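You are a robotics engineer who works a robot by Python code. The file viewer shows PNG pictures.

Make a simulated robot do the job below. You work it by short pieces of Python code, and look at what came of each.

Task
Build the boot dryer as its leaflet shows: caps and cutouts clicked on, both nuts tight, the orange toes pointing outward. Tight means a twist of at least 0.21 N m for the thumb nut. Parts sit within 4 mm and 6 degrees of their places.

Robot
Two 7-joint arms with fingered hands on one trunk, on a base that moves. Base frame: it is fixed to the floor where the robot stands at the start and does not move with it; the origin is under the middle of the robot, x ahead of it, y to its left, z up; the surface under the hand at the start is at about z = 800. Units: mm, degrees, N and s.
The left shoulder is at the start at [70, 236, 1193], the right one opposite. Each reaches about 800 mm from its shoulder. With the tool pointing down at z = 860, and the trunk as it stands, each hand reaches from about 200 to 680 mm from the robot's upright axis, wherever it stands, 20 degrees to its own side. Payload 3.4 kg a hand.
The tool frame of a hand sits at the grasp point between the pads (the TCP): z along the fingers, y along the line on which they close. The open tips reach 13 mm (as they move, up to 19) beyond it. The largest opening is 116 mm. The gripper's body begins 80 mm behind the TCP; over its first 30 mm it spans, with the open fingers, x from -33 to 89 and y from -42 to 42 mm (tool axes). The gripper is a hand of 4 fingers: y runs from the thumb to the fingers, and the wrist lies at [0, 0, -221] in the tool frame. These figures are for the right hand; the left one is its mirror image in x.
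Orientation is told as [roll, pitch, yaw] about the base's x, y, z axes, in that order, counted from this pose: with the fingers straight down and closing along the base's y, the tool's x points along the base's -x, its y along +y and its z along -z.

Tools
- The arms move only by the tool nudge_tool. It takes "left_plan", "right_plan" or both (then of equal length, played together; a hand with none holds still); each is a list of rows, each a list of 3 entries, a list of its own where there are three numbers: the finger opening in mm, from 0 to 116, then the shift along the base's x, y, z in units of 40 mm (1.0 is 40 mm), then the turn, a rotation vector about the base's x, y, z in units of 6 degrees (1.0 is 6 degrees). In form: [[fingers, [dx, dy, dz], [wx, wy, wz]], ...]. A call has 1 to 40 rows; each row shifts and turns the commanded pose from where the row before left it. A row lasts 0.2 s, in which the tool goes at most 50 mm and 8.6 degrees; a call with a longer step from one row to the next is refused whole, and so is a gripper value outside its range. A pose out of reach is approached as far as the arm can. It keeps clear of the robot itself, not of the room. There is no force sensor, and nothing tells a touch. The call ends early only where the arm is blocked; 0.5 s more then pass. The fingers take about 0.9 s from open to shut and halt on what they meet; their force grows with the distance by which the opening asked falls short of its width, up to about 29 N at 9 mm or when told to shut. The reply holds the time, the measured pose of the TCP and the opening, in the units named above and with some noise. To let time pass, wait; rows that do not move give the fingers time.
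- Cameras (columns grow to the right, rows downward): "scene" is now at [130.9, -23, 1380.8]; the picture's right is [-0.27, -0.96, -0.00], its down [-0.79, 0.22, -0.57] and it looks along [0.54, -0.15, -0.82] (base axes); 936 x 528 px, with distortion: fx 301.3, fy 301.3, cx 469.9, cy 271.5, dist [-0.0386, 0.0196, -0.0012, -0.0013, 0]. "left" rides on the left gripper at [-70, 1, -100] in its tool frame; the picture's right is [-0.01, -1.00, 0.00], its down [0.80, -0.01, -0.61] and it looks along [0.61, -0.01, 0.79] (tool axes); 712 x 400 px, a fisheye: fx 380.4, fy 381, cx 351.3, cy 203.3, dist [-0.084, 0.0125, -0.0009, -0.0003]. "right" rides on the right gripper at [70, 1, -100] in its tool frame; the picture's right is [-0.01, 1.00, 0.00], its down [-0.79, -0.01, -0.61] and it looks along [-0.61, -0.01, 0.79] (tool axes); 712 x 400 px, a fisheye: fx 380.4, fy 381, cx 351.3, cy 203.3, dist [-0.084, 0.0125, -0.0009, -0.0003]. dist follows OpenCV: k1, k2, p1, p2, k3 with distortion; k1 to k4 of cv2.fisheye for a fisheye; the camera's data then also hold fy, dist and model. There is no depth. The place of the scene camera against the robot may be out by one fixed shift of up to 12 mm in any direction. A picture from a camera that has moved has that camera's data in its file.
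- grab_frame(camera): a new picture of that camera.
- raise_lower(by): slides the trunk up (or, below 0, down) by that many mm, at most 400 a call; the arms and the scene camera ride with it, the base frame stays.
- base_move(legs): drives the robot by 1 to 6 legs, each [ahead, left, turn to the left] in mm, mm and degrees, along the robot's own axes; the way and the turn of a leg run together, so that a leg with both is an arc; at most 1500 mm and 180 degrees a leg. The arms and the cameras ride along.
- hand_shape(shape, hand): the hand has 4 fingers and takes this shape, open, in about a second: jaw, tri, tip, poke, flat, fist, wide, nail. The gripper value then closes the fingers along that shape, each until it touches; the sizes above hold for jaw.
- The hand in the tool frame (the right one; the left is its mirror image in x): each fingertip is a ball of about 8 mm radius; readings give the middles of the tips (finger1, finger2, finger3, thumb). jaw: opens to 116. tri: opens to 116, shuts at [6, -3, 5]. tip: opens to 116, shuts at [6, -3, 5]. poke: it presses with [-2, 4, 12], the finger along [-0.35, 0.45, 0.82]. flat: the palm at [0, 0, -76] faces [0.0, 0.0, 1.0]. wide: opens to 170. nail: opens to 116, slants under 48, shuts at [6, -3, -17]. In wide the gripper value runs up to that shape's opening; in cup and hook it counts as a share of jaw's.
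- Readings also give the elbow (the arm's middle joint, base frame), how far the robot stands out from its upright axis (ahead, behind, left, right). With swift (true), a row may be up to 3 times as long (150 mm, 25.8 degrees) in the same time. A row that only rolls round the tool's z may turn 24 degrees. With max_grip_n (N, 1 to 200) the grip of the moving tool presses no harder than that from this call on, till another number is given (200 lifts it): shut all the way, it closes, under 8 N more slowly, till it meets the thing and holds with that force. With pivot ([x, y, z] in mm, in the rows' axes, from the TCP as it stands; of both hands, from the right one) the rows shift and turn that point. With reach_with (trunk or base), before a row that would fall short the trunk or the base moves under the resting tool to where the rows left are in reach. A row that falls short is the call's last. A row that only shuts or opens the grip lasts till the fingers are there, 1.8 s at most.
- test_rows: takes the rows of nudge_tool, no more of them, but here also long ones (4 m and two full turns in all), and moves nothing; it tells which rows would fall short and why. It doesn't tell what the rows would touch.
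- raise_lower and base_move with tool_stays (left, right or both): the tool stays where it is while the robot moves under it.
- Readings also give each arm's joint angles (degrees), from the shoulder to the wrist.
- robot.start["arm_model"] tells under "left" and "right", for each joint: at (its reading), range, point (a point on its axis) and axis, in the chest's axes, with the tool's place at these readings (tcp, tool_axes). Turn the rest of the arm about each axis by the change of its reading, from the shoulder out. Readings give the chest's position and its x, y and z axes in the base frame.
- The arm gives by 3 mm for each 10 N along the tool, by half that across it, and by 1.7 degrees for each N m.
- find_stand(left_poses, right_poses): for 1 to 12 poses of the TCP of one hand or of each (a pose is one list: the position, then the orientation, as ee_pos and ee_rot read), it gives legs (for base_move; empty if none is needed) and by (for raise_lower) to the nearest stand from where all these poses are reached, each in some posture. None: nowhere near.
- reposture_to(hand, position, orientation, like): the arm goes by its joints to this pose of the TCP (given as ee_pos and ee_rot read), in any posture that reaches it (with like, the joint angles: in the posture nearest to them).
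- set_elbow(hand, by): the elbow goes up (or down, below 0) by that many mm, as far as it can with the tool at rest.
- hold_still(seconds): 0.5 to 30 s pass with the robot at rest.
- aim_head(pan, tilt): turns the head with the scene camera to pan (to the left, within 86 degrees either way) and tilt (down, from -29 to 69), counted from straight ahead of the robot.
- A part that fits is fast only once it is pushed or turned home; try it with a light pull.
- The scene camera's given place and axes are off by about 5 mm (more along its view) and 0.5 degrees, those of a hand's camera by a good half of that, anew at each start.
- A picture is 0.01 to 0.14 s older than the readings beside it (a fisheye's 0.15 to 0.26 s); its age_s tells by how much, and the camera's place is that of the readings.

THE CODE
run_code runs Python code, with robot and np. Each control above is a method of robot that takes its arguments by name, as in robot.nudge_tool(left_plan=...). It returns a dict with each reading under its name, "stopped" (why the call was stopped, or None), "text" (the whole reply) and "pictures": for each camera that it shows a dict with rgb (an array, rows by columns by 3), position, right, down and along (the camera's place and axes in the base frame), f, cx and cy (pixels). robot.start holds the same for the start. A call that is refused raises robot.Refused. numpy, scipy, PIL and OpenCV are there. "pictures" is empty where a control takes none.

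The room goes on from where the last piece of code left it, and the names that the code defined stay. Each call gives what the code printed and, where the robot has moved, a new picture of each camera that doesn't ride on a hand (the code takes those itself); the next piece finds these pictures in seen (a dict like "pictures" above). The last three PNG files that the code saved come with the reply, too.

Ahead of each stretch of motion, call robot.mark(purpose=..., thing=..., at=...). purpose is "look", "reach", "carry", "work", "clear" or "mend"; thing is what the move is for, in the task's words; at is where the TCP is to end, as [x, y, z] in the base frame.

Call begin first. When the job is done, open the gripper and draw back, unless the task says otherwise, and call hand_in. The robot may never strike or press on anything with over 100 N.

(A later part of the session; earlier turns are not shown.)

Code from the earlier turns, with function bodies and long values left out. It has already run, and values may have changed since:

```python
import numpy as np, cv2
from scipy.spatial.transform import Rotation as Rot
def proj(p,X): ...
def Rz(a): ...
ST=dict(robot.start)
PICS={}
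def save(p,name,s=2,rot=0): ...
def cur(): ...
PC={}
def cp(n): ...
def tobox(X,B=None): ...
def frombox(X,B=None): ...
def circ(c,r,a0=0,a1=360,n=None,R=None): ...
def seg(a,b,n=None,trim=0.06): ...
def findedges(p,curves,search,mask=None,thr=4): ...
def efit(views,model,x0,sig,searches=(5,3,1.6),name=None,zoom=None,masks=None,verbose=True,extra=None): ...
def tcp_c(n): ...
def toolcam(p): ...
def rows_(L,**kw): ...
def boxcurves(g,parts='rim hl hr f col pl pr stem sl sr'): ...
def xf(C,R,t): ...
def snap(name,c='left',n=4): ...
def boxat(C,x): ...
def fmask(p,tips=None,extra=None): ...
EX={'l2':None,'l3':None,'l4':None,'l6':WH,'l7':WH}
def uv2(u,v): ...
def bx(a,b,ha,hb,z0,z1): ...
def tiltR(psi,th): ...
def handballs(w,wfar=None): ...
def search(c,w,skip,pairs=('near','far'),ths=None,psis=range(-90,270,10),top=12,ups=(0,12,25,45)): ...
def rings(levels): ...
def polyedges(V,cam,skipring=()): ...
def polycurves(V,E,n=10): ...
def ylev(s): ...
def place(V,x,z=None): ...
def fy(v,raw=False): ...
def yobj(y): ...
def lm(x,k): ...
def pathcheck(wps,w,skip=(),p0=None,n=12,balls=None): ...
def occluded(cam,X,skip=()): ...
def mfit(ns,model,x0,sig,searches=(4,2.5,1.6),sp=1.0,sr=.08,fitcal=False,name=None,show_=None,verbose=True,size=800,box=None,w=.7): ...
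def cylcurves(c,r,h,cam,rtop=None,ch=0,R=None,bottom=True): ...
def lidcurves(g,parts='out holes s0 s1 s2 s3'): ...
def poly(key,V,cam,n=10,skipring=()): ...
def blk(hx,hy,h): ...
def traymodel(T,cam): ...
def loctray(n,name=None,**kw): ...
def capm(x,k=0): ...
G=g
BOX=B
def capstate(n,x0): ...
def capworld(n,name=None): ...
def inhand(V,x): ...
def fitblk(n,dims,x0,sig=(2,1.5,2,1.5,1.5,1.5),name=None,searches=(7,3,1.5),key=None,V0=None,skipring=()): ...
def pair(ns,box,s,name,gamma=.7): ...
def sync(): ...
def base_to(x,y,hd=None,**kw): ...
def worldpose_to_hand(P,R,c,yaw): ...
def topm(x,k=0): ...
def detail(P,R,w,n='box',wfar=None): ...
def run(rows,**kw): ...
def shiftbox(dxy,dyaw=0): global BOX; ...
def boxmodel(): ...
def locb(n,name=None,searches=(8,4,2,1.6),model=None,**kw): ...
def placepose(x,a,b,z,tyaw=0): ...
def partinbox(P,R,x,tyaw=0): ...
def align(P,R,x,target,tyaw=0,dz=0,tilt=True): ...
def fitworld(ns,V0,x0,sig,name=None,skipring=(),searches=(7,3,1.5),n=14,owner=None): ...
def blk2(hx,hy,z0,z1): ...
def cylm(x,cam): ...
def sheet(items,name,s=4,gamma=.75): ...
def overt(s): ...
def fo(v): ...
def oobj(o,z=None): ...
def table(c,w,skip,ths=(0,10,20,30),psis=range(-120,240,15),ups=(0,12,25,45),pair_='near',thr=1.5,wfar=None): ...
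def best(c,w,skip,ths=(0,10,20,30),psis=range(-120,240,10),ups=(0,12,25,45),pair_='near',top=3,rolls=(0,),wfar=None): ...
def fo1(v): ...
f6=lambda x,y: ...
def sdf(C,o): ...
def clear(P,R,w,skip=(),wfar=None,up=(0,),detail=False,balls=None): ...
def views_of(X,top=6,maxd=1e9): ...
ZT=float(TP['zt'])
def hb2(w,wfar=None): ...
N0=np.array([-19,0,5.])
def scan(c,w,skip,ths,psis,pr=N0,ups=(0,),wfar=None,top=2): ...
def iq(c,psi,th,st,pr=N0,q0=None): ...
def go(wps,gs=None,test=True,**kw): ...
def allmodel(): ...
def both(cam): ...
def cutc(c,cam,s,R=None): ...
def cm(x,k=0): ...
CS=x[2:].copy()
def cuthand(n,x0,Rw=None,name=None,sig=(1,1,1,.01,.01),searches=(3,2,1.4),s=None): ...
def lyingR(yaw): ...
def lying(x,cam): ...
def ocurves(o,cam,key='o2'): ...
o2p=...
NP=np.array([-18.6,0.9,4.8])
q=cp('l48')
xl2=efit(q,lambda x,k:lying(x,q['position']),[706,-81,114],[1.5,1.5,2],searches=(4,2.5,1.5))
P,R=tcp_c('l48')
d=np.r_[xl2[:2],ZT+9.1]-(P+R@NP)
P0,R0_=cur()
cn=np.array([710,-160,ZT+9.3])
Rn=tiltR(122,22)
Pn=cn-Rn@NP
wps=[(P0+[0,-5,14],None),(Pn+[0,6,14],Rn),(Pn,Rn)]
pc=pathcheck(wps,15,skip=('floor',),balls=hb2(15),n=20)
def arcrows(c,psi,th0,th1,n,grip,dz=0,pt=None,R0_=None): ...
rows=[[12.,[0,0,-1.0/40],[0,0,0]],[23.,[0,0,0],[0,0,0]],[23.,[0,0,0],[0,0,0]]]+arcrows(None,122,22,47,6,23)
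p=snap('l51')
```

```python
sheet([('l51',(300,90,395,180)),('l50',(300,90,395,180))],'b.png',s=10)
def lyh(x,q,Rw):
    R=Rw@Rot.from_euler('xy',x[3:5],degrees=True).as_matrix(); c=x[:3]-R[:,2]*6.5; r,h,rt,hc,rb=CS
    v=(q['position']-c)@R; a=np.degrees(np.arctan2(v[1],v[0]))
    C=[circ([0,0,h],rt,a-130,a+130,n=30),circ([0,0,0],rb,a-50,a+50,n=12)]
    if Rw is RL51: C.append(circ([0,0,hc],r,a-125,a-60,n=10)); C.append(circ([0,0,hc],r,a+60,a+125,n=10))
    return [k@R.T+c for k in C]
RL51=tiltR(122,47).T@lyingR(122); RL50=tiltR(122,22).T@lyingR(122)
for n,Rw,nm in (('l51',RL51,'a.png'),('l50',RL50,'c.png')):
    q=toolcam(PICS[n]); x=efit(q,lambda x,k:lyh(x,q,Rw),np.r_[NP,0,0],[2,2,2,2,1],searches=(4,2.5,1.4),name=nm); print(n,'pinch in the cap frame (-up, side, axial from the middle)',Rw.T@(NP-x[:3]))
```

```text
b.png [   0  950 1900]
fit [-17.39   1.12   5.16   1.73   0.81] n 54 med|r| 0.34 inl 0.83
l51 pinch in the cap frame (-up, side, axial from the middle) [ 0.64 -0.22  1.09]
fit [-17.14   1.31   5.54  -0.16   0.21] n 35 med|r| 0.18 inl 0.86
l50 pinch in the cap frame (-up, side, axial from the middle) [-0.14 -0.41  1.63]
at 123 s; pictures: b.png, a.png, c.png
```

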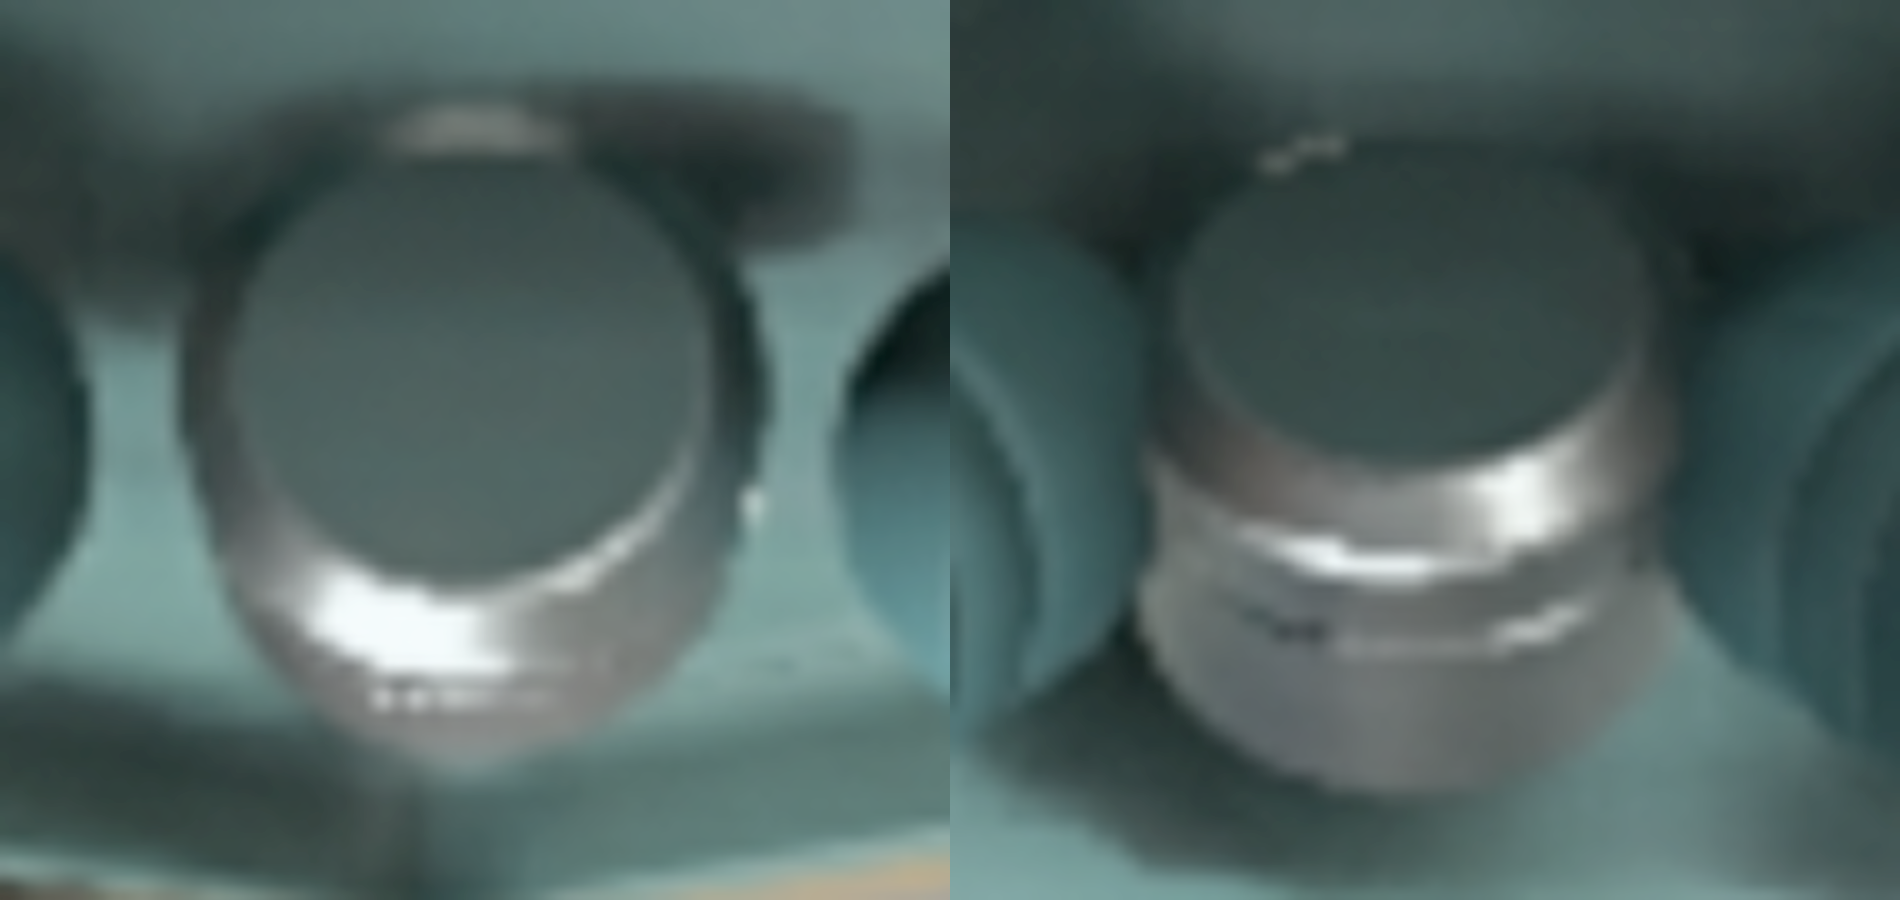

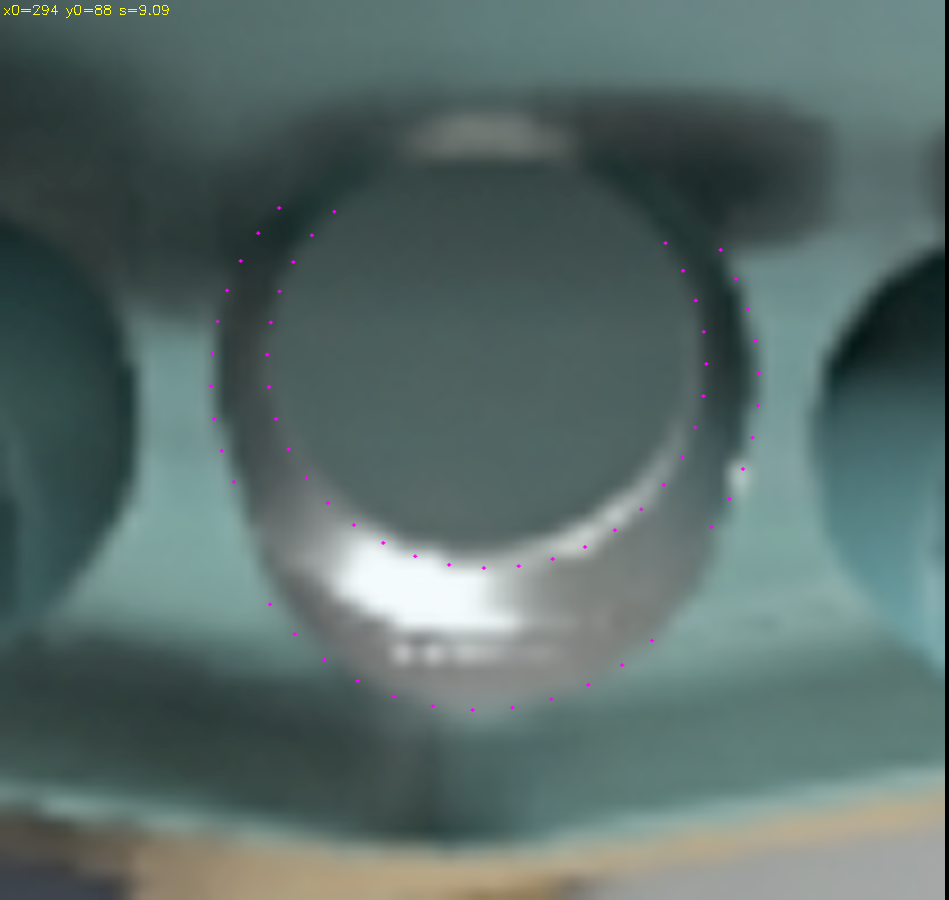

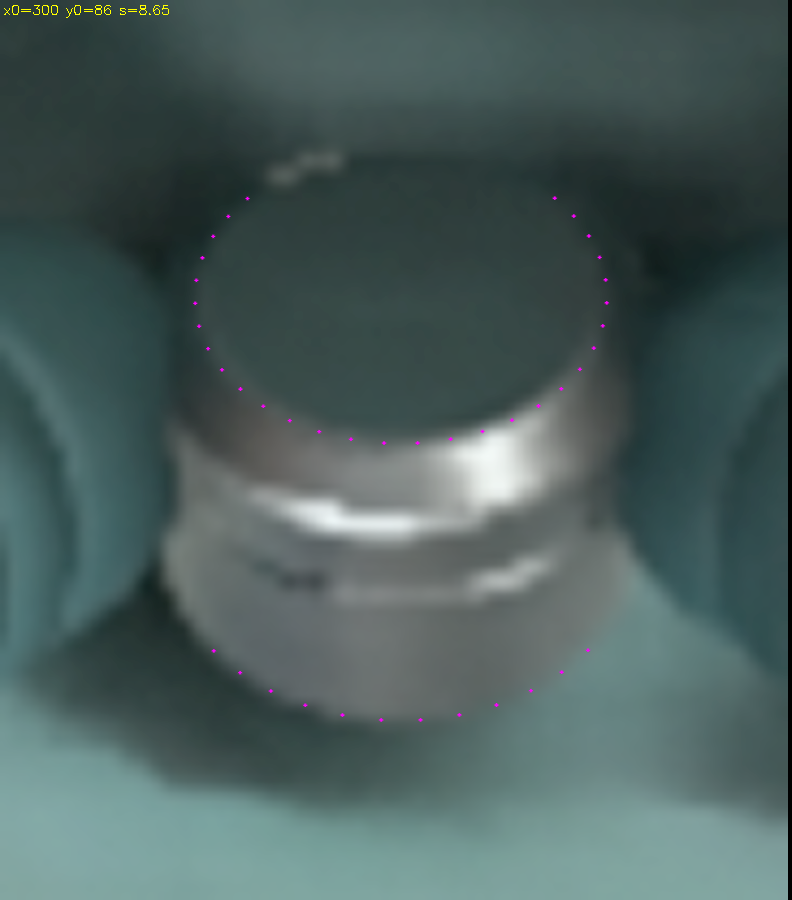

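```python
r=rows_([(12,[0,0,0.4],[0,0,0],1)],max_grip_n=5); print(ST['left_fingertips'])
rows=[[12.,[0,0,3/40],[0,0,0]]]+arcrows(None,122,47,-5,9,12,dz=[2,1,0,0,0,0,0,-1,-1.2])
print(robot.test_rows(left_plan=rows)['text'])
r=run(rows); p=snap('l52'); save(p,'a.png',2); print(ST['left_fingertips'])
P,R=cur(); print('pinch height',(P+R@NP)[2]-ZT)
```

```text
t 124.6 stop None |pos [714.8, -168.8, 831.6] rot [0.3, 46.8, 122.1] w 13.0 
  q [104.4, 130.1, -129.6, 82.0, -43.5, 29.1, 18.1] elb [378.1, 61.0, 1135.9] chest [-19.2, -180.0, 1191.4]
  cam tcp [ 716.7  -166.07  832.65] [  0.12  46.84 122.16]
[[-18.9, 15.4, 4.7], [18.7, 10.5, 3.2], [19.0, -11.6, 3.3], [-18.1, -15.2, 5.1]]
every row is in reach
left fingertips at the last pose, as now bent (base frame): [[699.0, -168.0, 818.0], [723.0, -197.0, 817.0], [741.0, -186.0, 817.0], [725.0, -153.0, 818.0]]
t 127.3 stop None |pos [721.7, -176.3, 820.9] rot [0.0, -5.1, 122.0] w 12.3 
  q [64.4, 92.1, -99.9, 59.4, -71.7, 65.0, 64.1] elb [488.3, -77.0, 1181.2] chest [-19.2, -181.7, 1195.2]
  rows 10 cam tcp [ 722.05 -173.73  820.92] [  0.04  -5.01 121.95]
[[-18.9, 15.4, 4.7], [19.1, 7.9, 2.5], [19.1, -8.1, 2.5], [-18.1, -14.6, 3.4]]
pinch height 10.881547841220254
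at 127 s; pictures: scene, a.png
```

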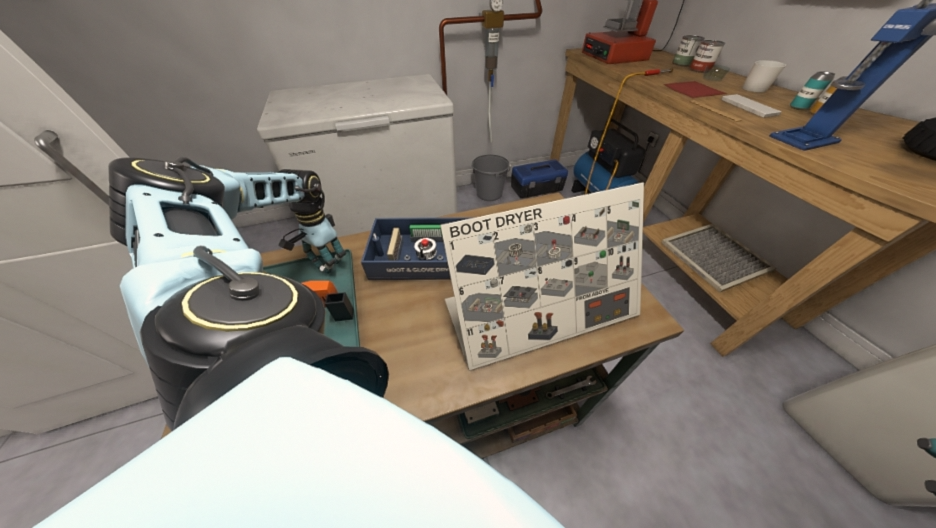

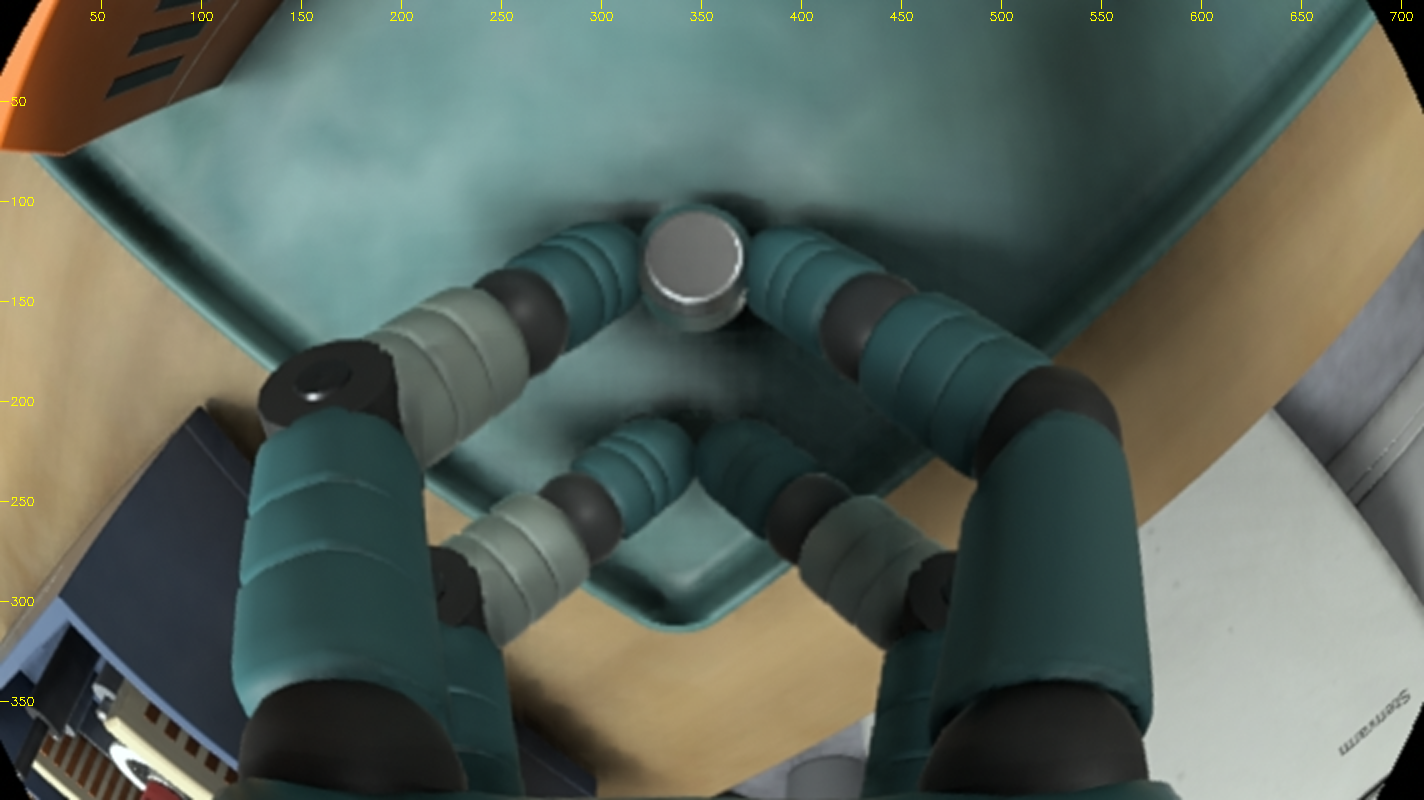

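```python
r=rows_([(26,[0,0,0],[0,0,0],2)]); p=snap('l53'); save(p,'a.png',2); print(ST['left_fingertips'])
```

```text
t 128.6 stop None |pos [721.8, -176.8, 820.8] rot [0.0, -5.1, 122.0] w 26.6 
  q [64.4, 92.1, -99.9, 59.5, -71.8, 65.0, 64.1] elb [488.3, -77.0, 1181.2] chest [-19.2, -181.9, 1195.2]
  cam tcp [ 722.22 -174.18  820.85] [  0.01  -4.99 121.95]
[[-18.7, 21.4, 4.0], [19.1, 19.4, 5.2], [19.2, -20.5, 4.8], [-17.7, -21.2, 5.0]]
at 129 s; pictures: scene, a.png
```

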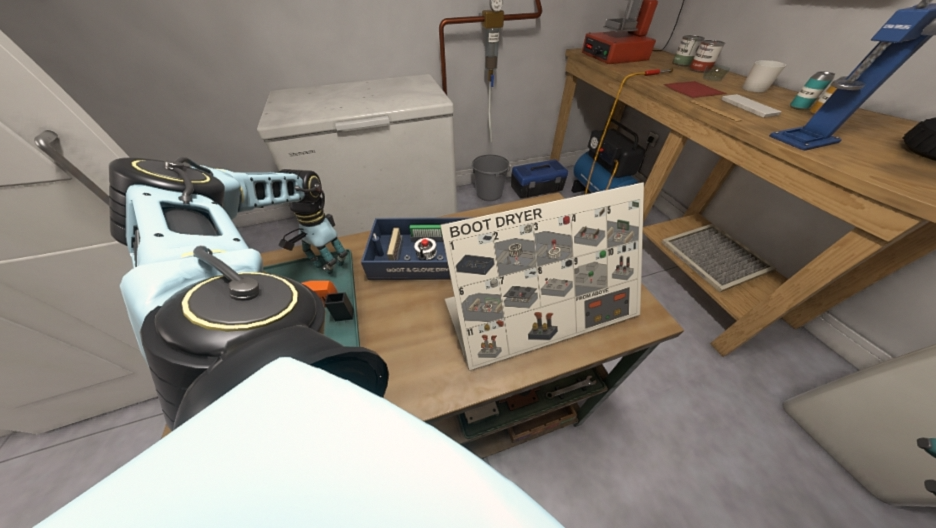

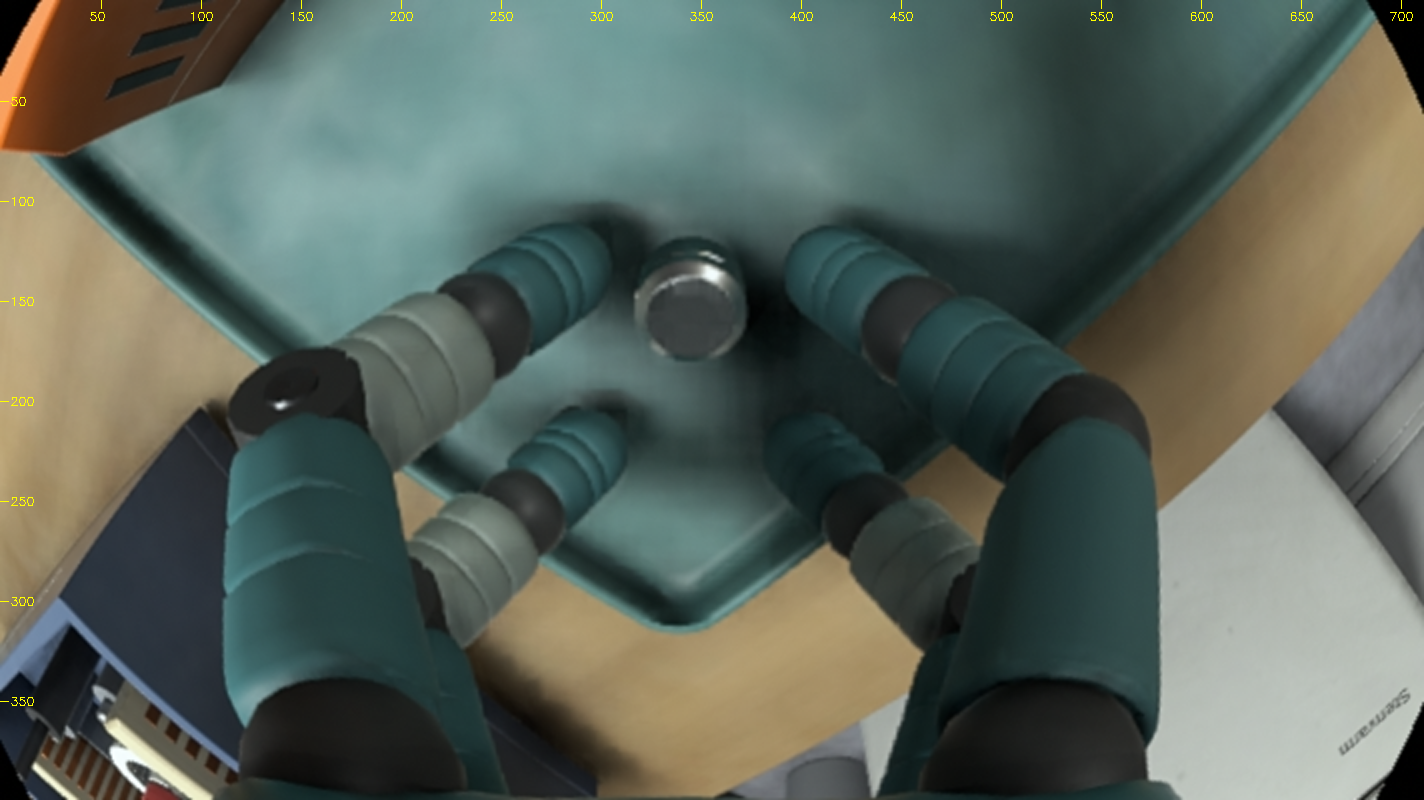

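```python
R2=cur()[1]; Rw=R2.T@Rz(122); x0=np.r_[NP+R2.T@(np.array([np.cos(np.radians(-58))*6.5,np.sin(np.radians(-58))*6.5,-11])),0,0]
for k in range(2):
    x0=cuthand('l53',x0,Rw,'a.png',sig=(2,2,2,.01,.01),searches=(4,2.5,1.4)); print('pinch rel. to the bottom (psi frame)',Rz(122).T@R2@(NP-x0[:3]))
Mo=[('box',xf(boxcurves(G,'rim'),Rz(BOX[3]),BOX[:3])),('o2',ocurves(o2p,cp('l53')['position']))]+[('box',[frombox(seg([-G['A'],G['B'],806],[-G['A'],G['B'],869],n=12)[i]) for i in range(12)] and [np.array([frombox(v) for v in seg([-G['A'],G['B'],806],[-G['A'],G['B'],869],n=12)])])]
mfit(['l53'],lambda x,c:Mo,[],[],searches=(4,2.5,1.6),sp=1.0,name='b.png'); P,R=tcp_c('l53'); print(P,(P+R@NP)[2]-ZT)
```

```text
fit [-10.35   1.48  16.3   -0.     0.  ] n 18 med|r| 0.52 inl 0.78
pinch rel. to the bottom (psi frame) [ 7.22 -0.59 12.17]
fit [-10.19   1.5   16.64  -0.     0.  ] n 18 med|r| 0.46 inl 0.61
pinch rel. to the bottom (psi frame) [ 7.35 -0.61 12.52]
l53 [ 0.88 -0.28 -1.71 -0.   -0.01 -0.02] n 43 med 0.4
[ 722.32 -172.75  822.15] 12.094170726666107
at 129 s; pictures: a.png, b.png
```

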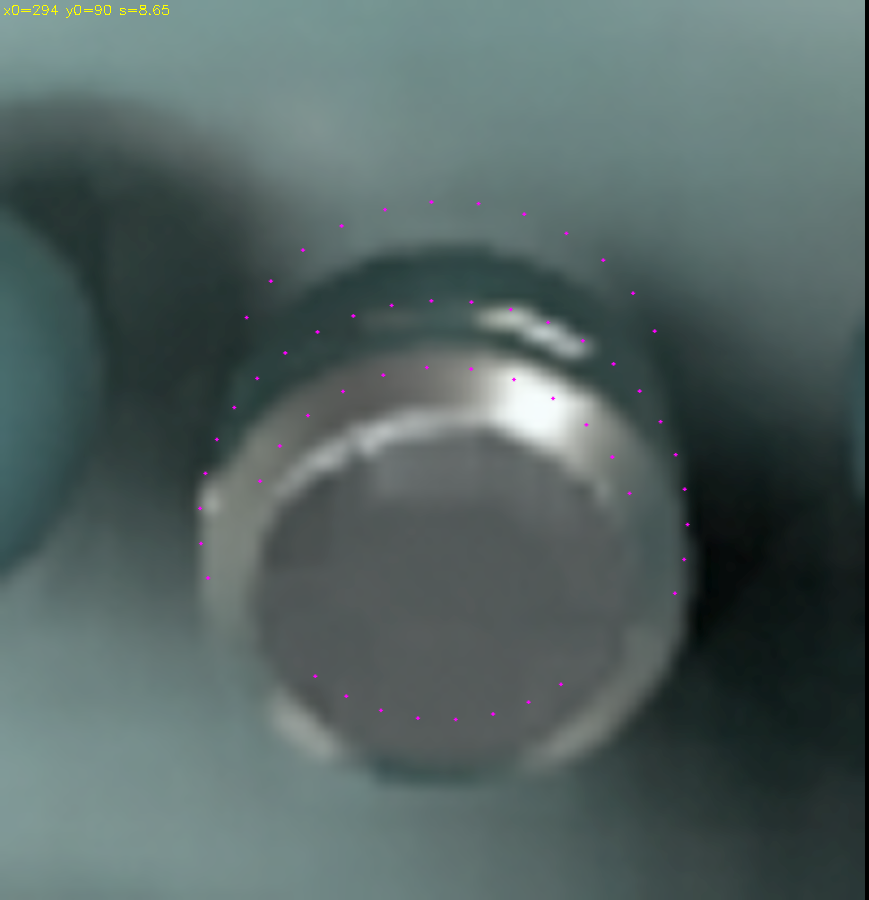

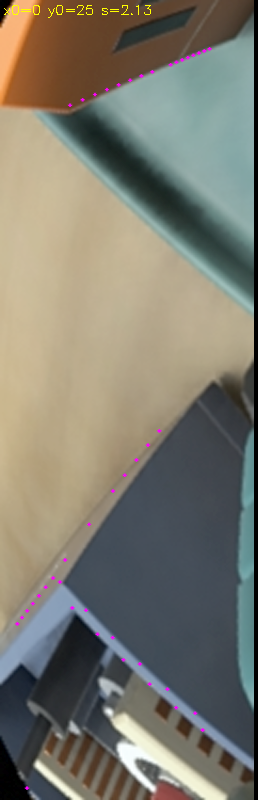

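```python
def escore(q,C,search=1.2,mask=None):
    E=findedges(q,C,search,mask); return sum(e[4]*np.exp(-.5*(((proj(q,C[e[0]][e[1]] if not isinstance(C[e[0]],tuple) else C[e[0]][0][e[1]])[0]-e[2])@e[3])/.5)**2) for e in E)
def cutbest(n,x0,Rw,name=None,sig=(1.2,1.2,1.2,.01,.01),rng=(-3,-2,-1,0,1,2,3),s=None,rngy=(-1,0,1)):
    q=toolcam(PICS[n]); s=CS if s is None else s; out=[]
    for dx in rng:
        for dy in rngy:
            x=np.array(x0,float); x[:2]+=[dx,dy]; out.append((escore(q,cutc(x[:3],q['position'],s,R=Rw),1.8),dx,dy))
    out.sort(reverse=True); x=np.array(x0,float); x[:2]+=out[0][1:]
    return cuthand(n,x,Rw,name,sig=sig,searches=(2.5,1.6,1.3),s=s)
x0=cutbest('l53',np.r_[-9,1.5,15.5,0,0],Rw,'a.png'); print('pinch rel. to the bottom (psi frame)',Rz(122).T@R2@(NP-x0[:3]))
```

```text
fit [-8.69  1.5  15.72 -0.   -0.  ] n 50 med|r| 0.2 inl 0.74
pinch rel. to the bottom (psi frame) [ 8.92 -0.61 11.74]
at 129 s; pictures: a.png
```

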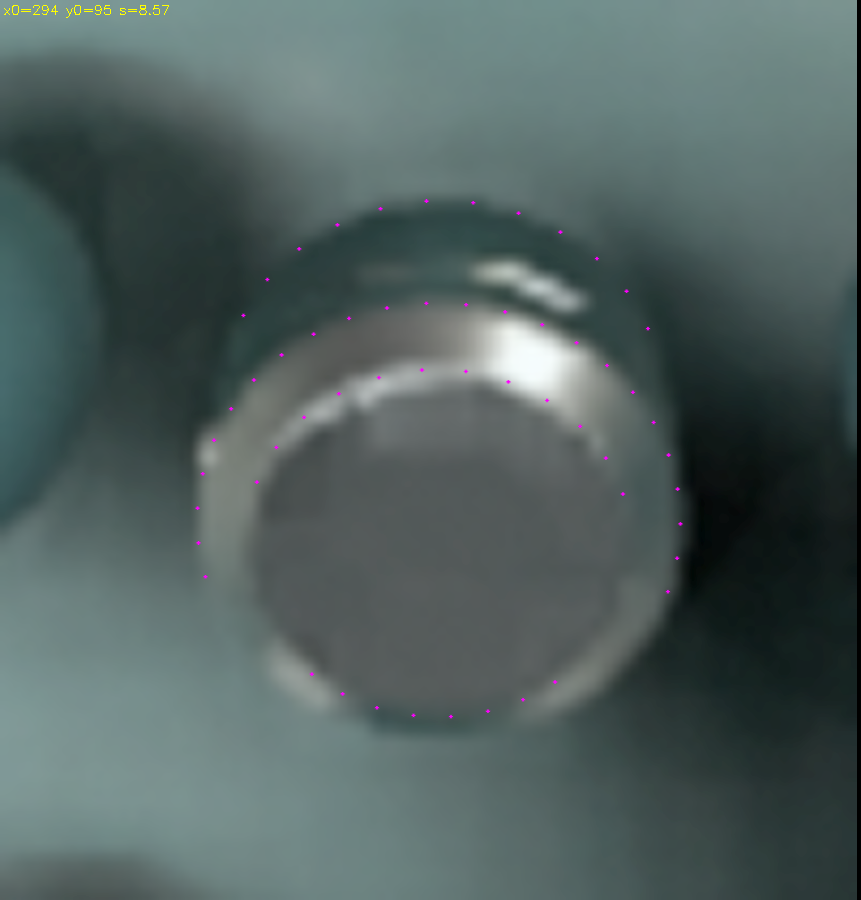

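```python
P,R=cur(); cb=P+R@x0[:3]; Rg=tiltR(116,10); Pg=cb+[0,0,8.4]-Rg@NP
print(clear(Pg,Rg,26,skip=('floor',),balls=hb2(26),detail=True))
r=go([(Pg,Rg)],start=(P,R),wmax=6,vmax=8)
p=snap('l54'); R2=cur()[1]; Rw=R2.T@Rz(116)
xh=cutbest('l54',np.r_[NP+R2.T@[0,0,-8.4],0,0],Rw,'a.png'); print('pinch rel. to the bottom (psi frame)',Rz(116).T@R2@(NP-xh[:3]),ST['left_fingertips'])
```

```text
[('rim', 4.9), ('y2', 44.2), ('o2', 47.7)]
t 129.9 stop None |pos [723.5, -183.9, 822.8] rot [-0.1, 9.9, 116.2] w 26.6 
  q [64.4, 101.6, -103.2, 70.7, -63.0, 48.0, 53.4] elb [469.7, -37.6, 1202.6] chest [-19.3, -181.6, 1195.2]
  rows 4 cam tcp [ 724.24 -182.27  822.41] [ -0.1    9.85 116.17]
  err [ 0.12 -0.48  0.1 ] q [64.4, 101.6, -103.2, 70.7, -63.0, 48.0, 53.4] elbow [469.7, -37.6, 1202.6]
fit [-19.48   0.87  13.51  -0.    -0.  ] n 42 med|r| 0.12 inl 0.93
pinch rel. to the bottom (psi frame) [0.62 0.05 8.73] [[-18.7, 21.4, 4.0], [19.0, 21.1, 4.8], [19.2, -20.5, 4.8], [-17.7, -21.2, 5.0]]
at 130 s; pictures: scene, a.png
```

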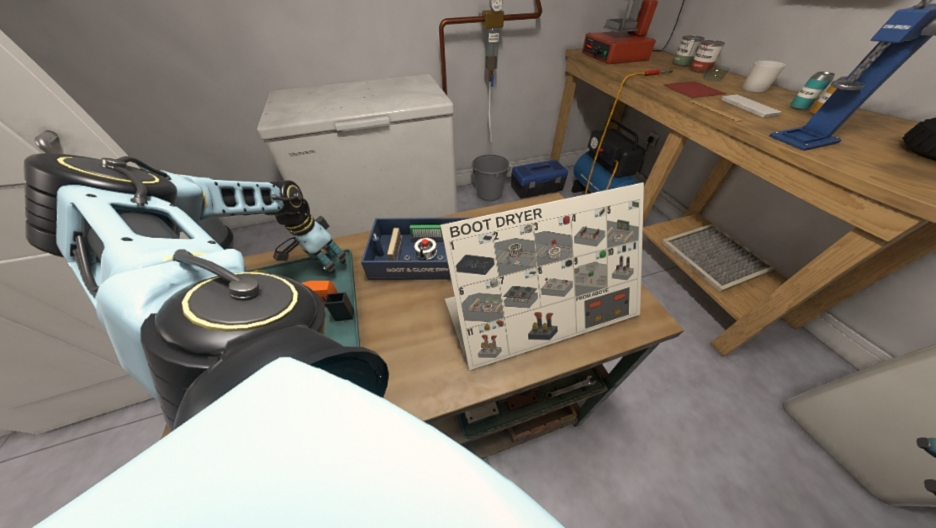

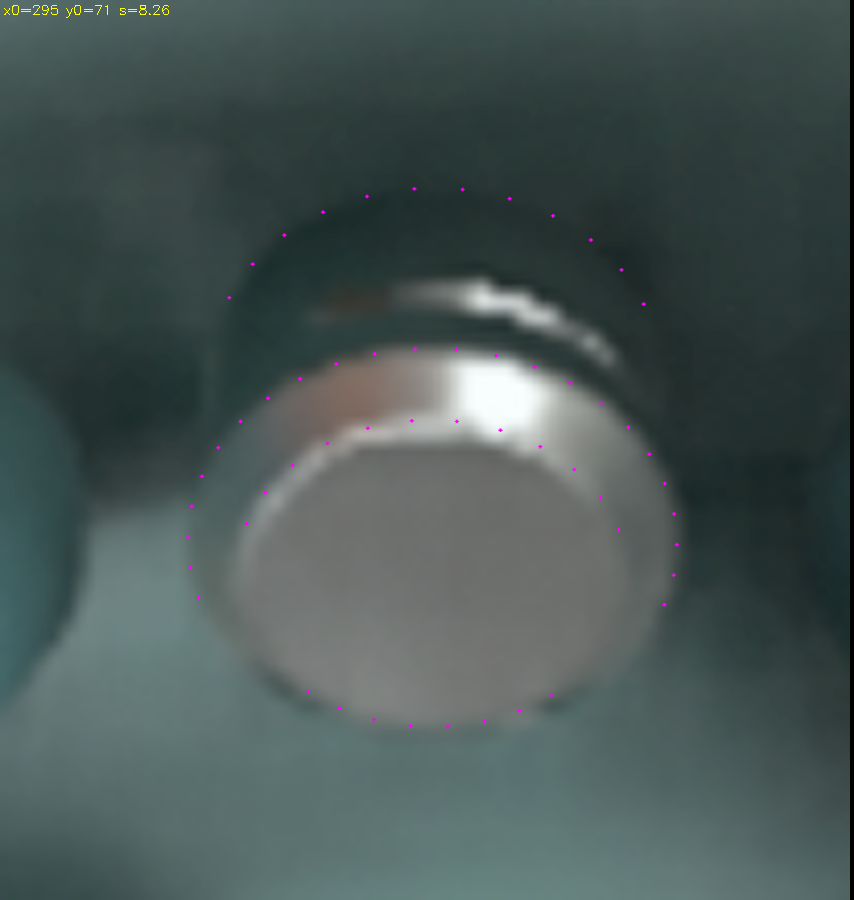

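```python
r=rows_([(26,Rz(116)@[-0.3,0,-0.5],[0,0,0],1)])
r=rows_([(11,[0,0,0],[0,0,0],1)],max_grip_n=7); print(ST['left_fingertips'])
p=snap('l55')
xh=cutbest('l55',xh,Rw,'a.png',rng=(-1,0,1)); print(Rz(116).T@R2@(NP-xh[:3]))
```

```text
t 130.2 stop None |pos [723.5, -183.8, 822.8] rot [-0.1, 9.9, 116.2] w 26.6 
  q [64.4, 101.6, -103.2, 70.7, -62.9, 48.0, 53.3] elb [469.7, -37.6, 1202.6] chest [-19.3, -181.7, 1195.2]
  cam tcp [ 724.24 -182.16  822.48] [ -0.07   9.89 116.2 ]
t 131.3 stop None |pos [723.7, -184.0, 822.3] rot [-0.1, 9.8, 116.2] w 13.1 
  q [64.4, 101.4, -103.3, 70.3, -62.7, 48.1, 53.2] elb [474.1, -37.2, 1199.7] chest [-19.6, -181.7, 1195.2]
  cam tcp [ 724.34 -182.43  821.99] [ -0.01   9.83 116.23]
[[-18.8, 14.5, 4.4], [19.0, 6.0, 1.4], [19.3, -7.7, 1.5], [-18.3, -13.3, 4.0]]
fit [-19.33   0.97  13.55  -0.    -0.  ] n 32 med|r| 0.2 inl 0.84
[ 0.78 -0.05  8.74]
at 131 s; pictures: scene, a.png
```

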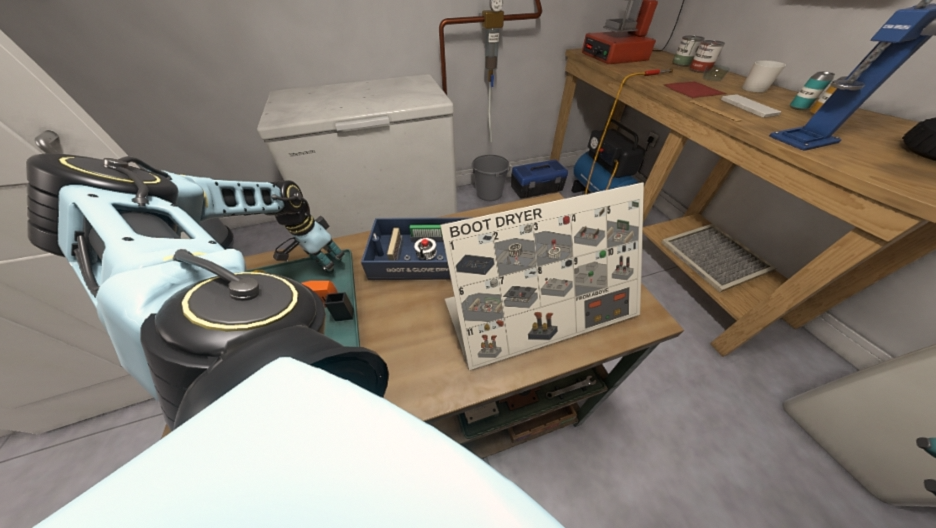

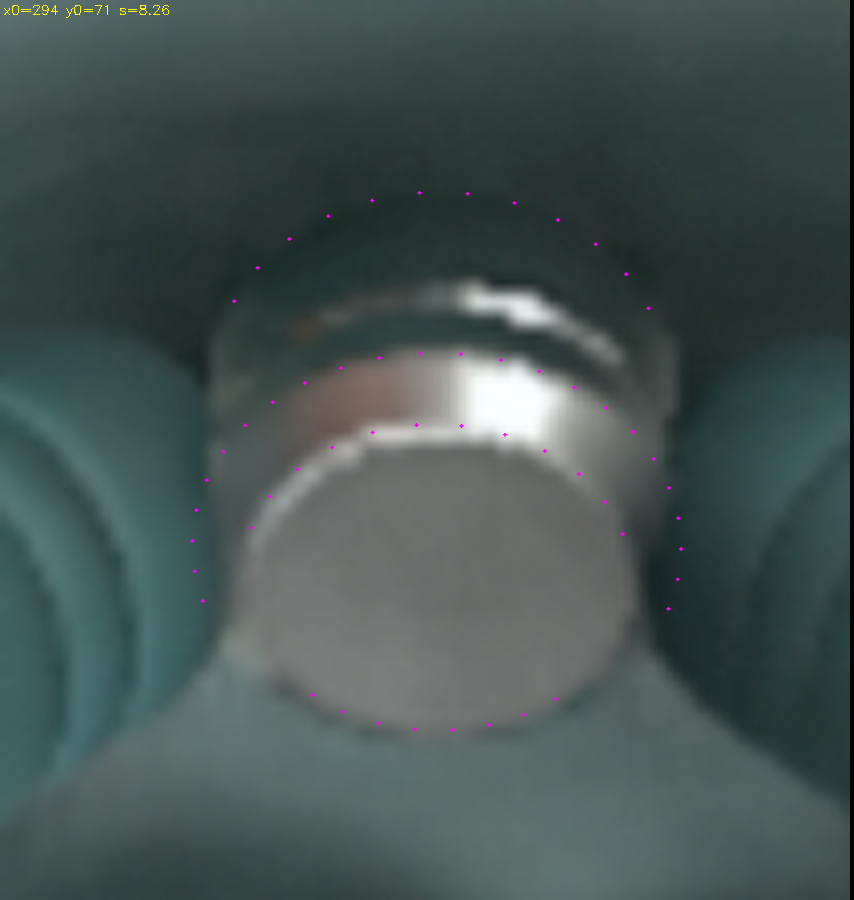

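```python
Rp=tiltR(112,10); Pp=frombox([-44.9,41.8,857.5])-Rp@xh[:3]
robot.mark(purpose='carry',thing='cutout',at=[float(v) for v in Pp-[0,0,13.7]])
r=rows_([(11,[0,0,5],[0,0,0],1),(11,[0,0,8],[0,0,0],1)])
p=snap('l56'); x1=cutbest('l56',xh,Rw,'a.png',rng=(-1,0,1)); print(ST['left_fingertips'])
x2=cuthand('l56',x1,Rw,None,sig=(.7,.7,.7,3,3),searches=(1.6,1.3))
```

```text
t 132.2 stop None |pos [722.5, -183.1, 835.3] rot [-0.2, 9.9, 116.2] w 13.6 
  q [64.3, 103.1, -100.9, 72.1, -64.7, 49.8, 54.5] elb [467.6, -33.5, 1206.9] chest [-19.5, -181.5, 1195.2]
  cam tcp [ 722.24 -183.39  835.33] [ -0.16   9.99 116.12]
fit [-19.92   1.37  12.21  -0.    -0.  ] n 37 med|r| 0.4 inl 0.73
[[-18.7, 16.2, 4.6], [19.2, 9.2, 2.9], [18.9, -9.3, 2.6], [-18.3, -13.3, 4.0]]
fit [-19.87   1.28  12.2   -0.05   0.43] n 38 med|r| 0.35 inl 0.71
at 132 s; pictures: scene, a.png
```

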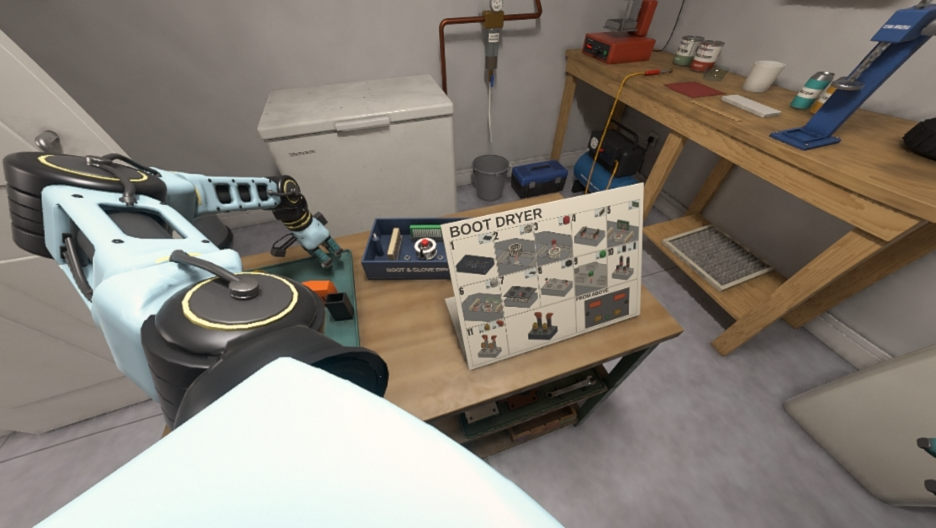

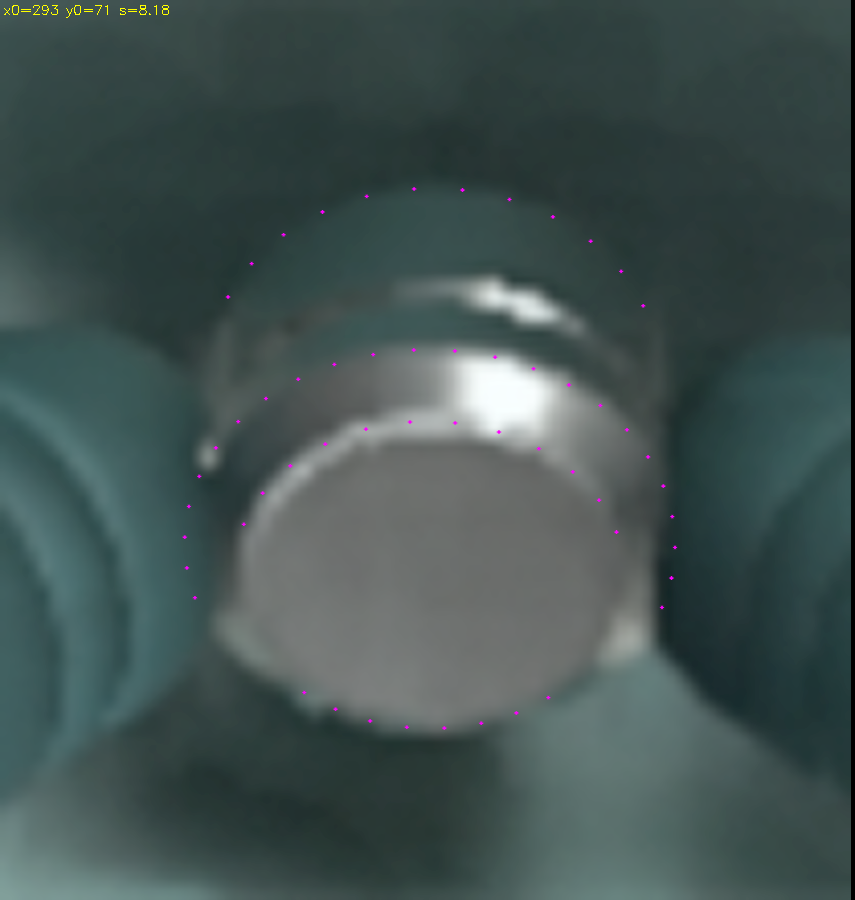

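```python
xh=np.array([-19.5,1.2,13.2,0,0]); Pp=frombox([-44.9,41.8,857.5])-Rp@xh[:3]; P0,R0_=cur()
wps=[(P0+[-8,-12,62],None),(np.array([668,-285,918]),tiltR(114,10)),(Pp+[0,0,36],Rp),(Pp,Rp)]
B=np.vstack([hb2(14,2),[[*(xh[:3]+[0,0,-6]),10]]])
print(Pp,pathcheck(wps[:3],14,skip=('floor',),balls=B),pathcheck(wps[3:],14,p0=wps[2],balls=hb2(14,2)))
r=go(wps,vmax=28)
p=snap('l57'); save(p,'a.png',2); print(ST['left_fingertips'])
```

```text
[ 624.6  -376.95  873.89] ([('box', 22.3), ('H1', 47.0), ('rim', 95.9)], array([ 664., -293.,  917.])) ([('box', 9.7), ('H1', 10.8), ('wheel', 12.2)], array([ 625., -377.,  874.]))
t 135.4 stop None |pos [625.4, -378.3, 876.2] rot [0.4, 10.0, 112.1] w 13.3 
  q [60.9, 92.1, -79.6, 93.1, -90.0, 61.1, 92.3] elb [487.3, -80.8, 1192.4] chest [-19.0, -181.2, 1196.2]
  rows 12 cam tcp [ 625.34 -376.47  874.93] [  0.46   9.98 112.14]
  err [0.74 0.48 1.04] q [60.9, 92.1, -79.6, 93.1, -90.0, 61.1, 92.3] elbow [487.3, -80.8, 1192.4]
[[-18.6, 15.2, 3.8], [19.2, 9.2, 2.9], [18.9, -9.3, 2.6], [-17.6, -15.3, 5.6]]
at 135 s; pictures: scene, a.png
```

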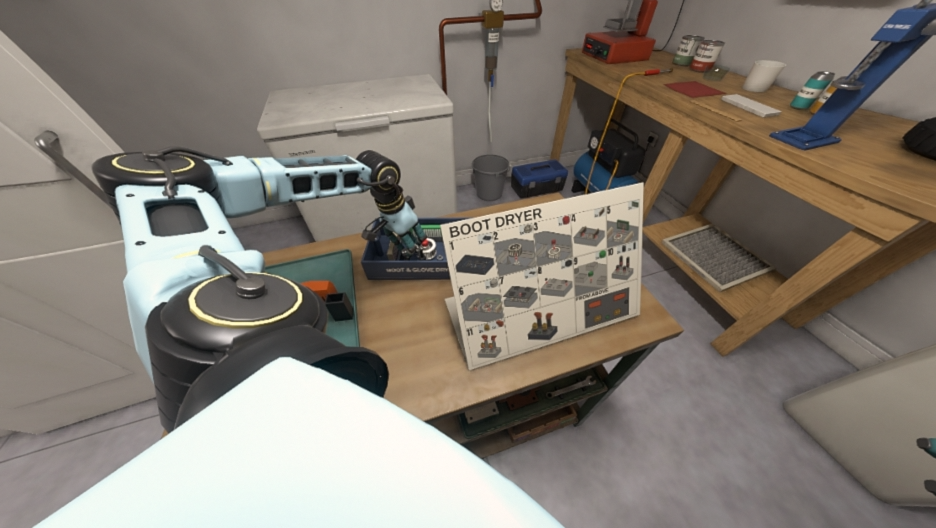

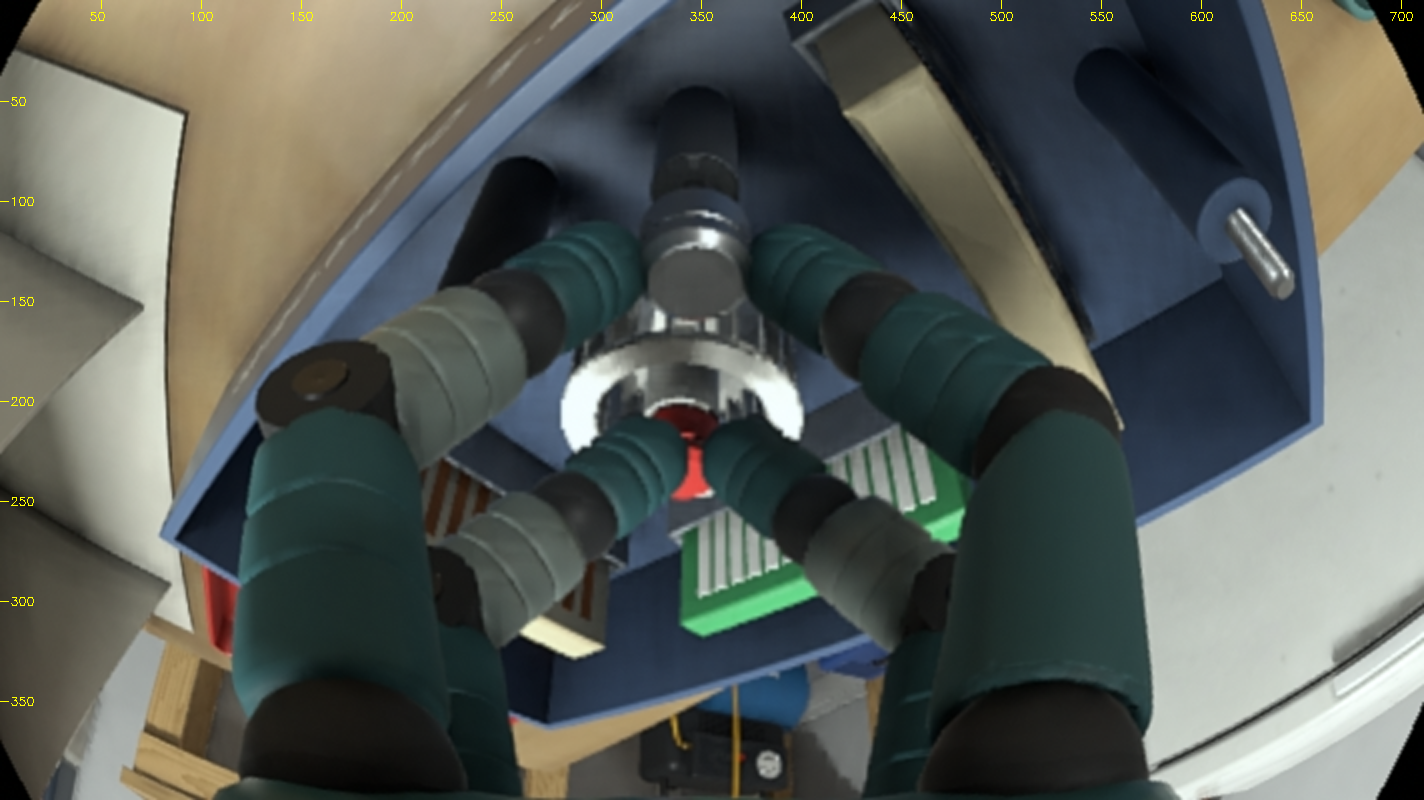

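```python
def cutmask(xh,Rw): return np.vstack([circ([0,0,z],9.5,n=16)@Rw.T+xh[:3] for z in (0,13)])
EX['l57']=cutmask(xh,Rw)
P,R=locb('l57',name='b.png')
x1=cutbest('l57',xh,Rw,'a.png',rng=(-1,0,1))
x2=cuthand('l57',x1,Rw,'c.png',sig=(.7,.7,.7,3,3),searches=(1.6,1.3))
for x in (x1,x2): print('bottom in box',tobox(P+R@x[:3]))
# peg tip from the picture with empty fingers
P6,R6=locb('l46'); q=cp('l46')
xt=efit(q,lambda x,k:[circ(frombox([x[0],x[1],x[2]]),x[3],n=20)],[-44.9,41.8,850.5,2.8],[.4,.4,2,.5],searches=(3,2,1.3)); print(xt)
```

```text
l57 [-0.28 -0.49  0.12 -0.04 -0.    0.08] n 215 med 0.28
  tcp in box [-31.2   32.32 874.55] [  0.4   10.02 112.08]
fit [-20.32   0.82  11.39   0.     0.  ] n 44 med|r| 0.28 inl 0.8
fit [-20.35   0.84  11.29   0.13   0.08] n 45 med|r| 0.23 inl 0.84
bottom in box [-45.44  43.42 859.81]
bottom in box [-45.49  43.43 859.9 ]
l46 [-0.    0.06 -0.59  0.13 -0.07  0.07] n 205 med 0.23
  tcp in box [-29.71  28.88 873.74] [ -0.13   9.82 111.51]
fit [-44.93  41.74 850.73   2.62] n 16 med|r| 0.37 inl 0.81
[-44.93  41.74 850.73   2.62]
at 135 s; pictures: b.png, a.png, c.png
```

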